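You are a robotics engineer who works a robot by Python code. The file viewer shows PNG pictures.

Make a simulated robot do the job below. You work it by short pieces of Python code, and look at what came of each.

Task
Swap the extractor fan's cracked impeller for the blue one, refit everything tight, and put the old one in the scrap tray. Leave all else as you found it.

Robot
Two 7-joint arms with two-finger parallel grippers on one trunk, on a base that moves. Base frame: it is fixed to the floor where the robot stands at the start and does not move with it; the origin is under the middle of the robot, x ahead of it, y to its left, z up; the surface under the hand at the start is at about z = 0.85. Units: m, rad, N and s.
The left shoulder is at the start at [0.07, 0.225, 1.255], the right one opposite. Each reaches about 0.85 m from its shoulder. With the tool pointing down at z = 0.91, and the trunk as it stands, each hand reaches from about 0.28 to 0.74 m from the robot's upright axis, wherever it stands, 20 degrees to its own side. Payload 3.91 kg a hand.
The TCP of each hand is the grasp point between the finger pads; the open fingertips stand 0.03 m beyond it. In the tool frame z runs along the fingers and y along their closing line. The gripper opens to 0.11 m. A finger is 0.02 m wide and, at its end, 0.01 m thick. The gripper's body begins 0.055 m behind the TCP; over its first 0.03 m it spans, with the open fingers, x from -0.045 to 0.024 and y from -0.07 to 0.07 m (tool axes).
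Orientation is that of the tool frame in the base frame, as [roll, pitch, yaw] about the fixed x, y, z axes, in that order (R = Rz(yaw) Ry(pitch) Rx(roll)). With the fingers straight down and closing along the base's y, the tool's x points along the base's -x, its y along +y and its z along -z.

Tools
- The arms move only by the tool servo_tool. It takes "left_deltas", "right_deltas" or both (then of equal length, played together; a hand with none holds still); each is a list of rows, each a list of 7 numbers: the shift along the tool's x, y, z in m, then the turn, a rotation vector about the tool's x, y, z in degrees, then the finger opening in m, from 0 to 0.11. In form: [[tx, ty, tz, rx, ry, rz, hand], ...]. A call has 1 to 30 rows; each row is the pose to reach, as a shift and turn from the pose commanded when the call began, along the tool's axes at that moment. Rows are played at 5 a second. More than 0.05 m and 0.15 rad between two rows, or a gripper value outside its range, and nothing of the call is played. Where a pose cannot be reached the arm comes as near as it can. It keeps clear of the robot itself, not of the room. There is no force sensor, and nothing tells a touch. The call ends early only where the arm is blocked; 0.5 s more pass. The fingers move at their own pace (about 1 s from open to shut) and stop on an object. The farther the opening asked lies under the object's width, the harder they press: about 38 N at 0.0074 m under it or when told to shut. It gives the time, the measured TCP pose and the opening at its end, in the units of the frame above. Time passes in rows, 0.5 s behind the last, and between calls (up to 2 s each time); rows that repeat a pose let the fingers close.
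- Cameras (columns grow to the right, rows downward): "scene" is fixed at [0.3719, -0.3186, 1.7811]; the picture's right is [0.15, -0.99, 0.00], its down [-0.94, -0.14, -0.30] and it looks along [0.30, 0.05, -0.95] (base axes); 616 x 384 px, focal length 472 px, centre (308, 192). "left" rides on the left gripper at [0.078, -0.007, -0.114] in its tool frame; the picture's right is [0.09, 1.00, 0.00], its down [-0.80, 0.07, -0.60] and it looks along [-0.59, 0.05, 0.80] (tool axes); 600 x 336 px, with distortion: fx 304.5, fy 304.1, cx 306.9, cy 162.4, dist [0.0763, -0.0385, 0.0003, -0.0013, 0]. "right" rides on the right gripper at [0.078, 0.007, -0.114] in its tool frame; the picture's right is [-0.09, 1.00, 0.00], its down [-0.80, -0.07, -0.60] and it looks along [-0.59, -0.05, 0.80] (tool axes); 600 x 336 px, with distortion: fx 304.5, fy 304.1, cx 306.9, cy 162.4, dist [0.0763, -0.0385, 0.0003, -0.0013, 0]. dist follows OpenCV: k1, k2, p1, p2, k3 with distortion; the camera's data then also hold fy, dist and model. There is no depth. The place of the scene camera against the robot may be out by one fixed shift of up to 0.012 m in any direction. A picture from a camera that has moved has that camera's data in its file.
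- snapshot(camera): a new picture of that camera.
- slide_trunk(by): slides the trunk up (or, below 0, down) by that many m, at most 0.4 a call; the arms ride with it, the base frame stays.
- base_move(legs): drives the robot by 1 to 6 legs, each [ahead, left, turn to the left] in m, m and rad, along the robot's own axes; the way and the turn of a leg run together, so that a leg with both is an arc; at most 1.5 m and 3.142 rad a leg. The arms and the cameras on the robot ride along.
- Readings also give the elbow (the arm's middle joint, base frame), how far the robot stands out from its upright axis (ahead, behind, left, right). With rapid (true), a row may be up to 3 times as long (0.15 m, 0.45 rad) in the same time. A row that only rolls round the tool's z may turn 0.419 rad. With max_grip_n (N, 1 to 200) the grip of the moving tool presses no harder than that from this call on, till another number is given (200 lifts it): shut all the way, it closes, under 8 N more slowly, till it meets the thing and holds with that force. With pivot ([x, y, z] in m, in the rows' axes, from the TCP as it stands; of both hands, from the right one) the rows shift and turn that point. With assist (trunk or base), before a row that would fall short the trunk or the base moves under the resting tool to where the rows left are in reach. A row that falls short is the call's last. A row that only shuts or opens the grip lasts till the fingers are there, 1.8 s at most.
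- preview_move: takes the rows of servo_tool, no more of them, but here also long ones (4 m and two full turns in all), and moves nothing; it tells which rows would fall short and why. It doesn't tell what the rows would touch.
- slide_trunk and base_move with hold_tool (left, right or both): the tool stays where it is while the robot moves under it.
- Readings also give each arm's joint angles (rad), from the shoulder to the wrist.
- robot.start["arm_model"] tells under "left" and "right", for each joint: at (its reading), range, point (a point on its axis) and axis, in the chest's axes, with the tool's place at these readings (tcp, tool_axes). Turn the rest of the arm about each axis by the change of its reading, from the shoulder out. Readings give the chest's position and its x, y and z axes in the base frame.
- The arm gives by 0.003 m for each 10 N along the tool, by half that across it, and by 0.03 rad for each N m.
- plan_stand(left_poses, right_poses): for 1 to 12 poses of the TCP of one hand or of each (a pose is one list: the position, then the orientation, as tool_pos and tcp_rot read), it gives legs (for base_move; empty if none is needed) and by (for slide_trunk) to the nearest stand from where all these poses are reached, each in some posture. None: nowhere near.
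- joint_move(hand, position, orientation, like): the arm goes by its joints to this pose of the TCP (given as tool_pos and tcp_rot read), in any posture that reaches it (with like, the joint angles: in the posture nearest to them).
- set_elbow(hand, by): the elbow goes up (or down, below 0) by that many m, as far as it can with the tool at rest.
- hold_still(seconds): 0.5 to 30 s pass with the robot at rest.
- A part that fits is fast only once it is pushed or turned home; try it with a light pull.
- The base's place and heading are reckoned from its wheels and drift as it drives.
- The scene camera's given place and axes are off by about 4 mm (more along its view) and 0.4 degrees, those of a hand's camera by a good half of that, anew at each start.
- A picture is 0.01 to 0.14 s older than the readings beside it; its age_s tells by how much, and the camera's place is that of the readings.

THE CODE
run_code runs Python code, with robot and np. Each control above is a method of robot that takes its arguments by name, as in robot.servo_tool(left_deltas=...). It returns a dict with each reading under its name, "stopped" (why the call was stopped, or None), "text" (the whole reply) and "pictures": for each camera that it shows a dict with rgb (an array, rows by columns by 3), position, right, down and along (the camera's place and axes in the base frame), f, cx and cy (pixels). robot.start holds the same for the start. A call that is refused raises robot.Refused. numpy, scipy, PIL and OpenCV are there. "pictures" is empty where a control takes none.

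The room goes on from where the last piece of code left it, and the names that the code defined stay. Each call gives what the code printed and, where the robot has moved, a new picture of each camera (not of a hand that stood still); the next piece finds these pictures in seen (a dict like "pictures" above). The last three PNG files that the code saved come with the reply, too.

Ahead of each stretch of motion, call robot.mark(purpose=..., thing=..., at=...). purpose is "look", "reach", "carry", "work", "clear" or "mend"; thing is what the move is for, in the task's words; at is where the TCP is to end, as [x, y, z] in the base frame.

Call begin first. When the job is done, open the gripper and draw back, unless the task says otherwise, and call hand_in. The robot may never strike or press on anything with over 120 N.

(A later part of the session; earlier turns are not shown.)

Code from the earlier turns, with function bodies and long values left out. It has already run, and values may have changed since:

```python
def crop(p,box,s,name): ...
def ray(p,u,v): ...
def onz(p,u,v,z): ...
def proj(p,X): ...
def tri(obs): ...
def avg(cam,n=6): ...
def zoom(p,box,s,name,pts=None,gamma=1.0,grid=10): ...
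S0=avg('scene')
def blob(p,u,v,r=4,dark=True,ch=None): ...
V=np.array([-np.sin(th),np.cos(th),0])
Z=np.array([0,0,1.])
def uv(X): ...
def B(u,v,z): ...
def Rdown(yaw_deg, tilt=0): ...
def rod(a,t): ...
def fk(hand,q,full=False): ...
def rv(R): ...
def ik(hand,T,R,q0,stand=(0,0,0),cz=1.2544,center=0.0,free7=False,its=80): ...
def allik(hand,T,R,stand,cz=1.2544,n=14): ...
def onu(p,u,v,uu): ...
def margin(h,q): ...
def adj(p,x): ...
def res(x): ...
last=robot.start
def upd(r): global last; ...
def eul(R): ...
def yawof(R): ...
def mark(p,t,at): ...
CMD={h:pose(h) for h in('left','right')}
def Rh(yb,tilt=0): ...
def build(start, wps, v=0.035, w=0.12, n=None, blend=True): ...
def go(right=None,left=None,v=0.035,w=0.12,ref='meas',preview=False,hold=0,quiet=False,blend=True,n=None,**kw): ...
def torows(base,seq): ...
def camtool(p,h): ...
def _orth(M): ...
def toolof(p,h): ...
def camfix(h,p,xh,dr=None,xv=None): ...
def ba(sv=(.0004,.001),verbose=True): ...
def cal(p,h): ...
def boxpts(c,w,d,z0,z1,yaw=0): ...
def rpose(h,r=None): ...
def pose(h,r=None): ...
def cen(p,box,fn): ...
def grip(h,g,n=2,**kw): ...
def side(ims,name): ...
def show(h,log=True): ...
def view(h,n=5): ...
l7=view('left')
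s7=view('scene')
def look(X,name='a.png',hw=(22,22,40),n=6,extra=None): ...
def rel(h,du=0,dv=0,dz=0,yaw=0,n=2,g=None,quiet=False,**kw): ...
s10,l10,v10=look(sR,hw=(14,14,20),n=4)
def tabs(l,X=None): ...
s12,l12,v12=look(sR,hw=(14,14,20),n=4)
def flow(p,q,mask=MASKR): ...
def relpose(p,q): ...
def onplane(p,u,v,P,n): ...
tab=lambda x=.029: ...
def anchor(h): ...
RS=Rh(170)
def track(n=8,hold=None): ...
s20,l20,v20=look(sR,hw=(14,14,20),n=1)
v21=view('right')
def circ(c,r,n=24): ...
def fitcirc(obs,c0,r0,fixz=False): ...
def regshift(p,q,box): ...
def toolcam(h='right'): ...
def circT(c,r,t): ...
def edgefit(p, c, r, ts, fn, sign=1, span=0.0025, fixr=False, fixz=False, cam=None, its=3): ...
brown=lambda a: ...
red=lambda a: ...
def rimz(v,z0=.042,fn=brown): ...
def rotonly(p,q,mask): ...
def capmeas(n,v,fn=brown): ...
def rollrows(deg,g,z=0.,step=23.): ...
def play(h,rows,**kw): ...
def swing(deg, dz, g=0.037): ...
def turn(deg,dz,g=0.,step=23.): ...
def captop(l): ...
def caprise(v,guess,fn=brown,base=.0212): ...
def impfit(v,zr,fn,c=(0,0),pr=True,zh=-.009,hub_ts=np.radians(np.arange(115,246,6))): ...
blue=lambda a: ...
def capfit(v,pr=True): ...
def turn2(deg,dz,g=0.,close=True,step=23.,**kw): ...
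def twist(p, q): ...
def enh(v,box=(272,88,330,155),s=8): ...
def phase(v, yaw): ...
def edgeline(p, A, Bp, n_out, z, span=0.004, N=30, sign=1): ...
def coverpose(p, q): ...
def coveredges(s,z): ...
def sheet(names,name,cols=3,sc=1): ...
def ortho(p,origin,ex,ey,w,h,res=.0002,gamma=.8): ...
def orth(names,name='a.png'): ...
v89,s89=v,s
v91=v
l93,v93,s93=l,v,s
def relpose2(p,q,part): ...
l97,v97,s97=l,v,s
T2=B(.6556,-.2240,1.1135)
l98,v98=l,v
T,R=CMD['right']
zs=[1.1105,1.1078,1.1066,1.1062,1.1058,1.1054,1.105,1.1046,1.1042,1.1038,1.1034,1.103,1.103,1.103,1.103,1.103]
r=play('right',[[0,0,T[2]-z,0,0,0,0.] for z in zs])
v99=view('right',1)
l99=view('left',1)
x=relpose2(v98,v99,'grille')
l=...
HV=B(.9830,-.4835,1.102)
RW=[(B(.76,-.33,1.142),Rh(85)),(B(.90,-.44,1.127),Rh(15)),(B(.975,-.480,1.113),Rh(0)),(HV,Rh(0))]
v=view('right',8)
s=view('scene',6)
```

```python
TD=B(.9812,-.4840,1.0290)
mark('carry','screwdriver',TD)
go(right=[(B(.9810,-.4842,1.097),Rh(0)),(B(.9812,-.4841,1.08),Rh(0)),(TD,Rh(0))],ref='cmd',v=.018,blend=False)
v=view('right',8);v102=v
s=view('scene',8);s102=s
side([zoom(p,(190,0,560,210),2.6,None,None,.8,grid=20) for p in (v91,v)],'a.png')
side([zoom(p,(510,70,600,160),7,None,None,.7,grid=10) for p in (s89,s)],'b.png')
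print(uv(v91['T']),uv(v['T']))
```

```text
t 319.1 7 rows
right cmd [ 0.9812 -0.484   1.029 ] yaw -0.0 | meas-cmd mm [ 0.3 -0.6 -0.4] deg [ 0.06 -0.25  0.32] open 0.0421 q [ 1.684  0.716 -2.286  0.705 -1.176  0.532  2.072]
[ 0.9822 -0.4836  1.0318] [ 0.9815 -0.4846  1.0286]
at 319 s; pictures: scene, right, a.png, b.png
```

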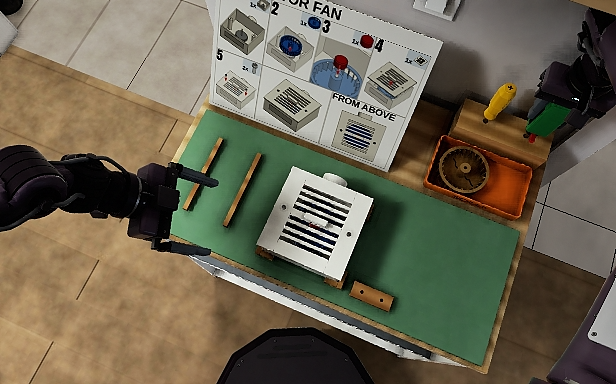

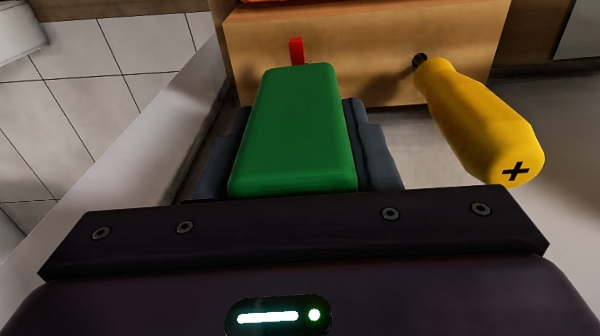

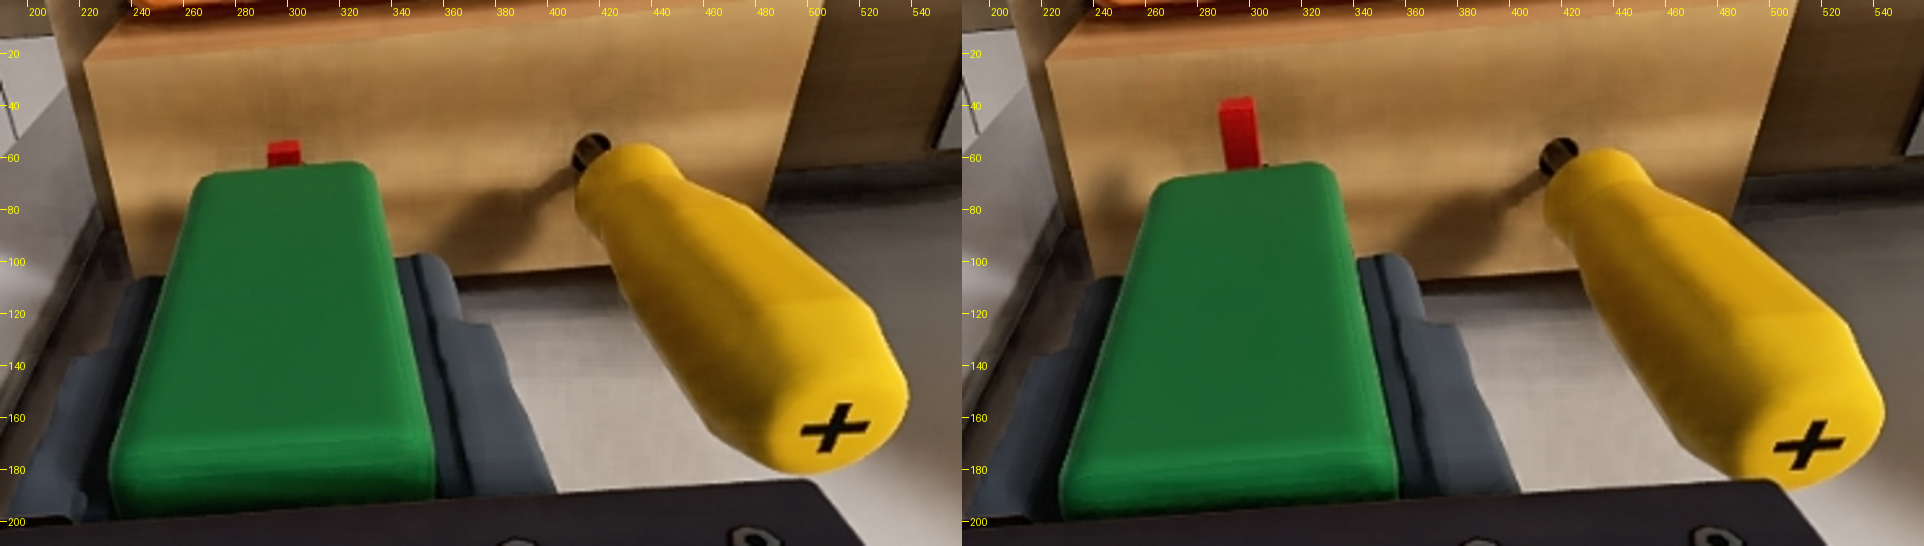

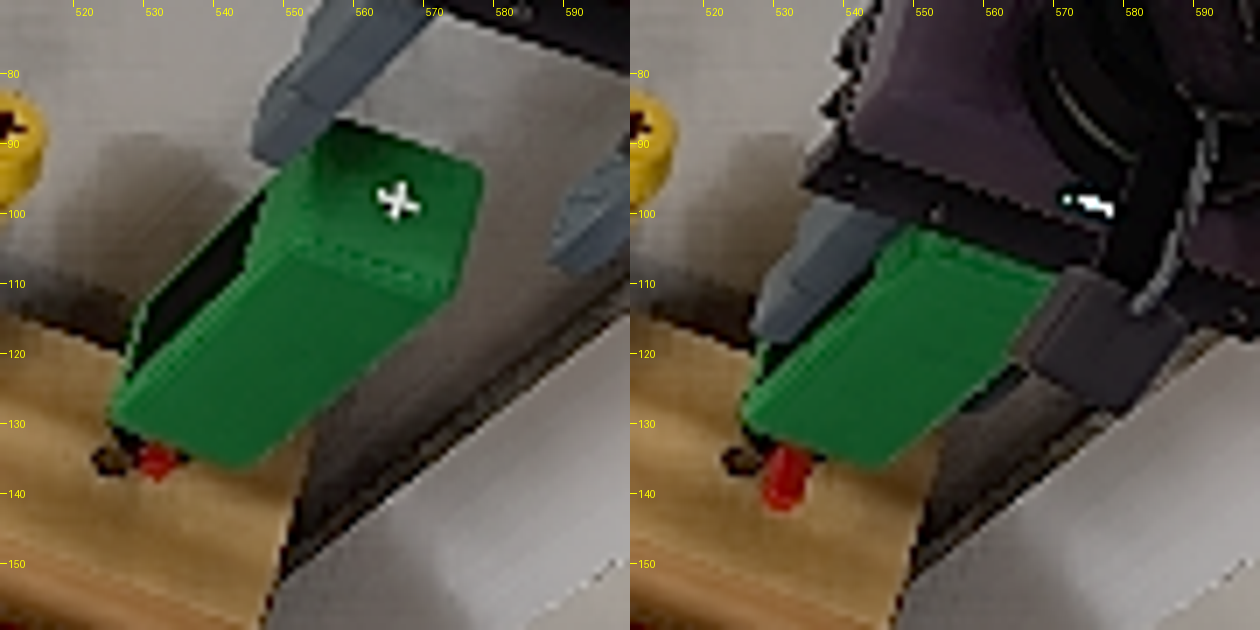

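```python
T,R=CMD['right']
TE=B(.76,-.50,1.15)
mark('clear','screwdriver',TE)
grip('right',.062,1)
go(right=[(T+.088*Z,R,.062)],ref='cmd',v=.03,quiet=True)
go(right=[(B(.93,-.487,1.135),Rh(0),.07),(TE,Rh(0,10),.09)],ref='cmd')
s=view('scene',10);v=view('right',8);l=view('left',8)
s103,v103,l103=s,v,l
coveredges(s,.9335)
side([zoom(s,(230,150,410,320),5,None,None,.8,grid=10),zoom(s,(410,70,590,240),5,None,None,.8,grid=10)],'a.png')
side([zoom(p,(230,0,450,135),4.3,None,None,.8,grid=20) for p in (l7,l)],'b.png')
side([zoom(S0,(0,0,616,384),1.5,None,None,1,grid=0),zoom(s7,(0,0,616,384),1.5,None,None,1,grid=0)],'c.png')
```

```text
t 321.0 opening 0.0622
t 324.4 9 rows
right cmd [ 0.76 -0.5   1.15] yaw -0.0 | meas-cmd mm [54.9  4.5 -4.7] deg [-0.12  3.26 -0.1 ] open 0.0864 q [ 2.599  1.361 -2.548  1.861 -1.48   0.091  2.424]
left [ 1.53 -0.58] right [-0.44  0.74] back [-0.64 -0.91] front [0.42 0.71]  -> v 0.98  u -0.53
at 324 s; pictures: scene, right, a.png, b.png, c.png
```

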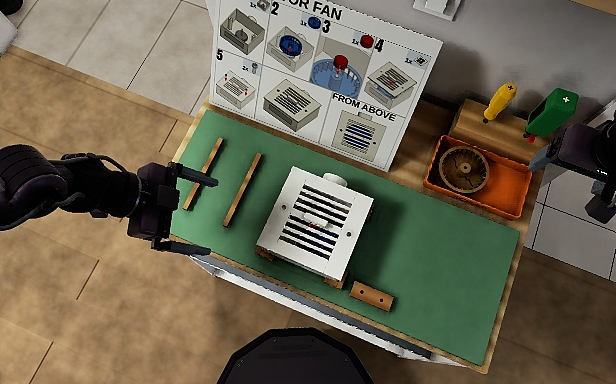

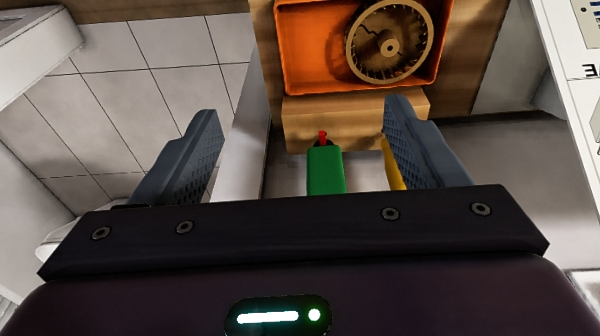

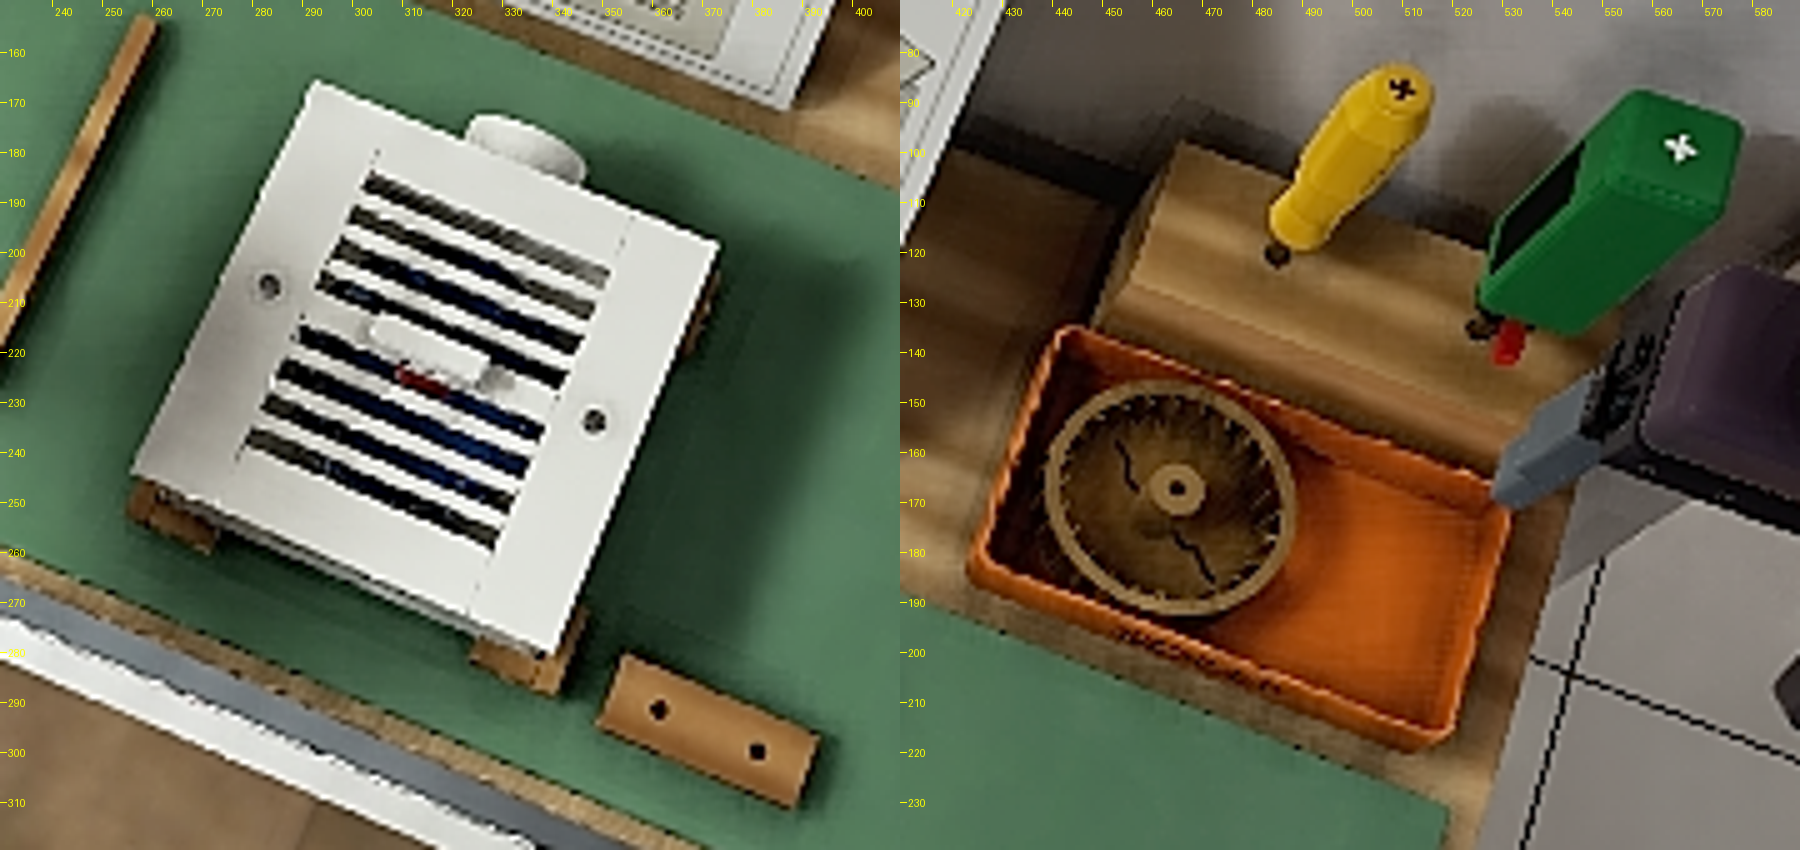

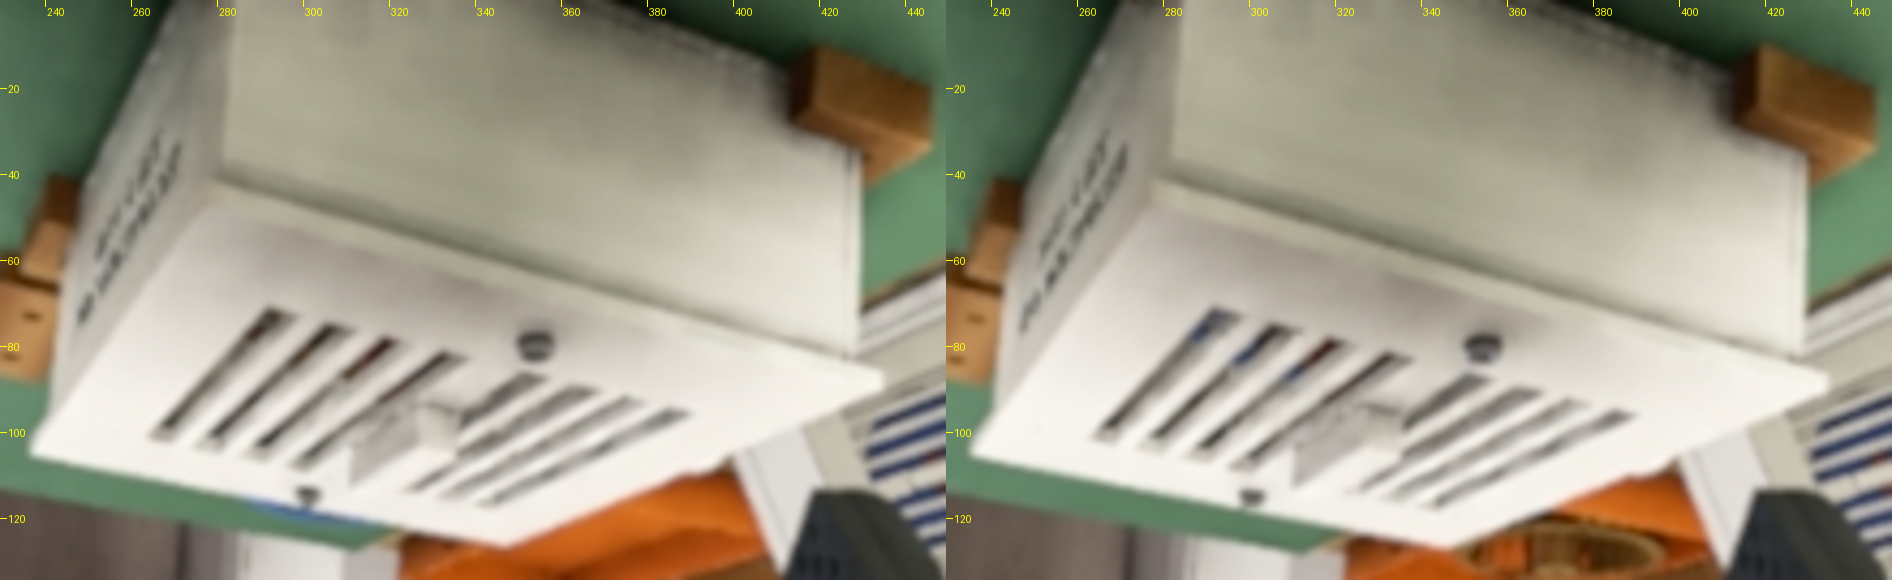

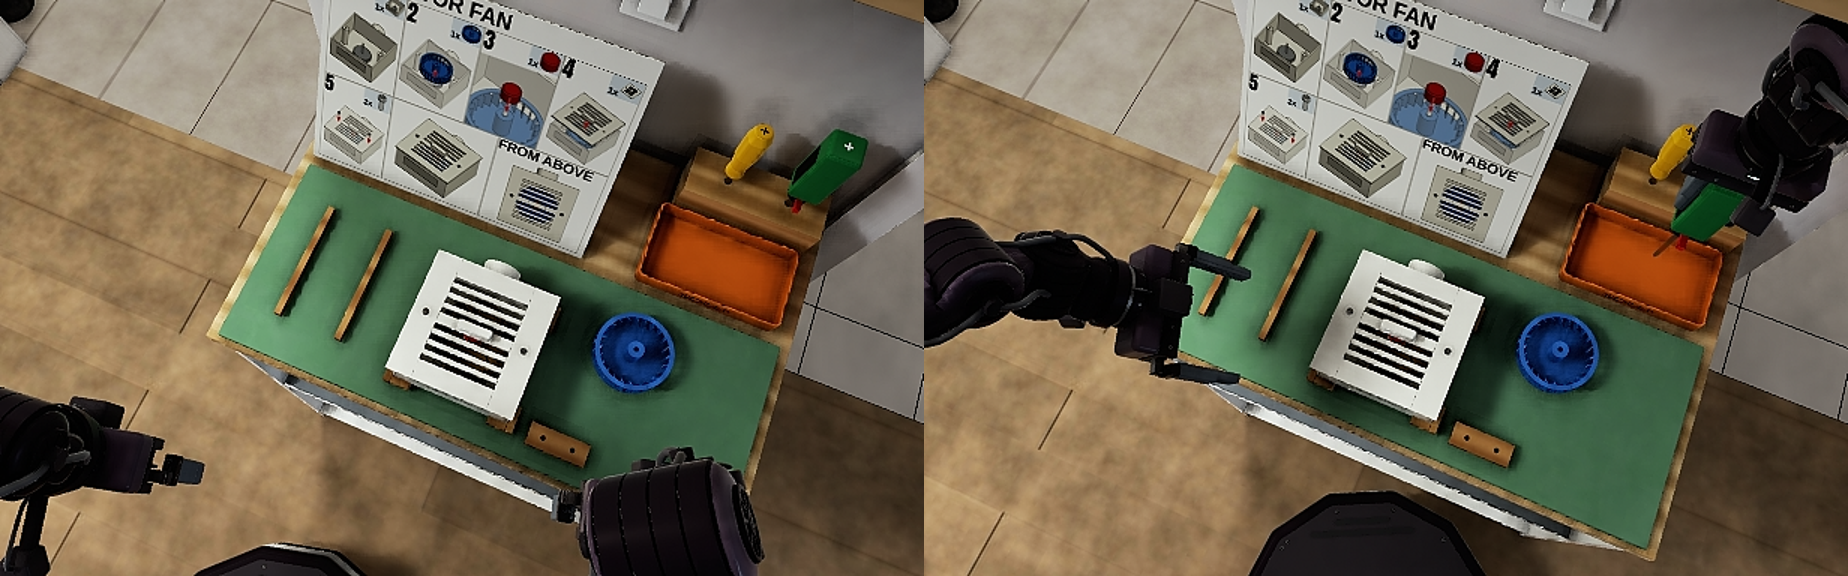

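```python
print(last['text'][:1200])
im=ortho(l103,B(.5755,-.075,.935),-V,-Z,.168,.08,res=.00015,gamma=1);im.save('a.png')
print(regshift(s7,s103,(420,130,470,200)),regshift(s7,s103,(345,275,398,315)),regshift(s7,s103,(225,145,268,232)),regshift(S0,s103,(480,78,520,128)),regshift(S0,s103,(522,82,580,120)))
```

```text
time_s: 324.4
left_tool_pos: [0.5525, -0.1162, 1.0365]
left_tcp_rot: [-3.137, 0.781, 1.672]
left_opening: 0.1091
left_joint angles: [1.482, 1.112, -1.874, 1.92, -0.703, 0.433, 0.764]
left_elbow: [0.2864, 0.1934, 1.3373]
right_tool_pos: [0.6698, -0.6788, 1.1443]
right_tcp_rot: [-3.14, 0.119, 2.894]
right_opening: 0.0864
right_joint angles: [2.599, 1.361, -2.548, 1.861, -1.48, 0.091, 2.424]
right_elbow: [0.3828, -0.8068, 1.4113]
right hand out of reach, approached as far as the arm can: row 7 (row 7: joint 3, 5 at its end (1 is at the shoulder); short by 0.023 m and 0.017 rad)
right joints allow a turn about the tool's z of: [0.524, -5.411]
trunk travel left (down, up): [-0.851, 0.089]
robot x, y, heading: [0.1647, -0.3249, 0.194]
stands out: [0.496, 0.265, 0.558, 0.587]
chest position: [0.1698, -0.324, 1.355]
chest axes: [[0.9817, 0.1904, -0.0041], [-0.1904, 0.9817, 0.0007], [0.0041, 0.0001, 1.0]]
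(array([ 0.03, -0.03]), 0.511) (array([-0.08, -0.07]), 0.997) (array([-0.08, -0.07]), 0.996) (array([0.36, 0.44]), 0.994) (array([0.02, 1.46]), 0.984)
at 324 s; pictures: a.png
```

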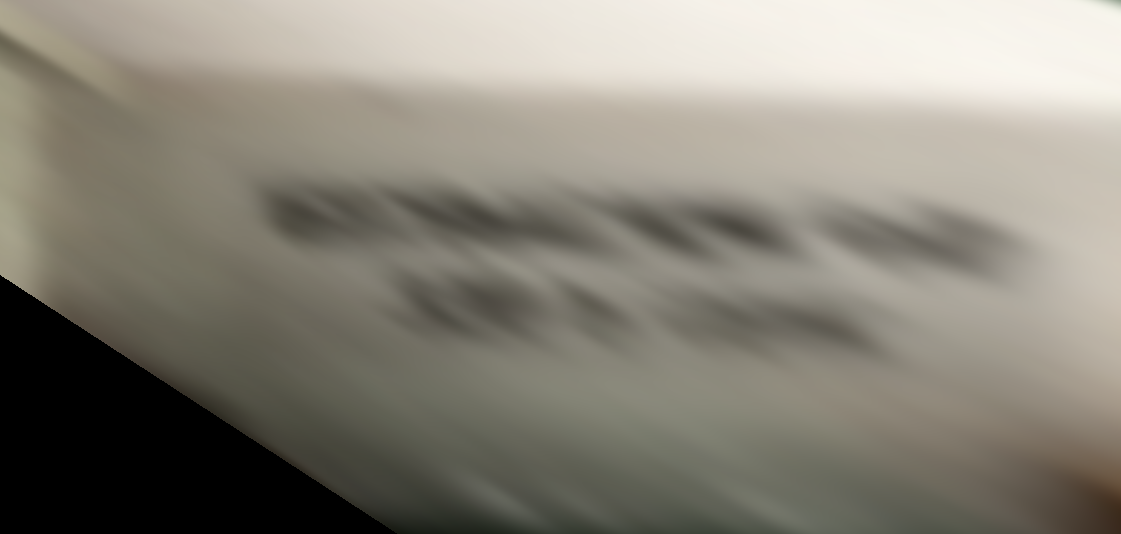

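Request:
hand_in()

```text
Handed in.
```

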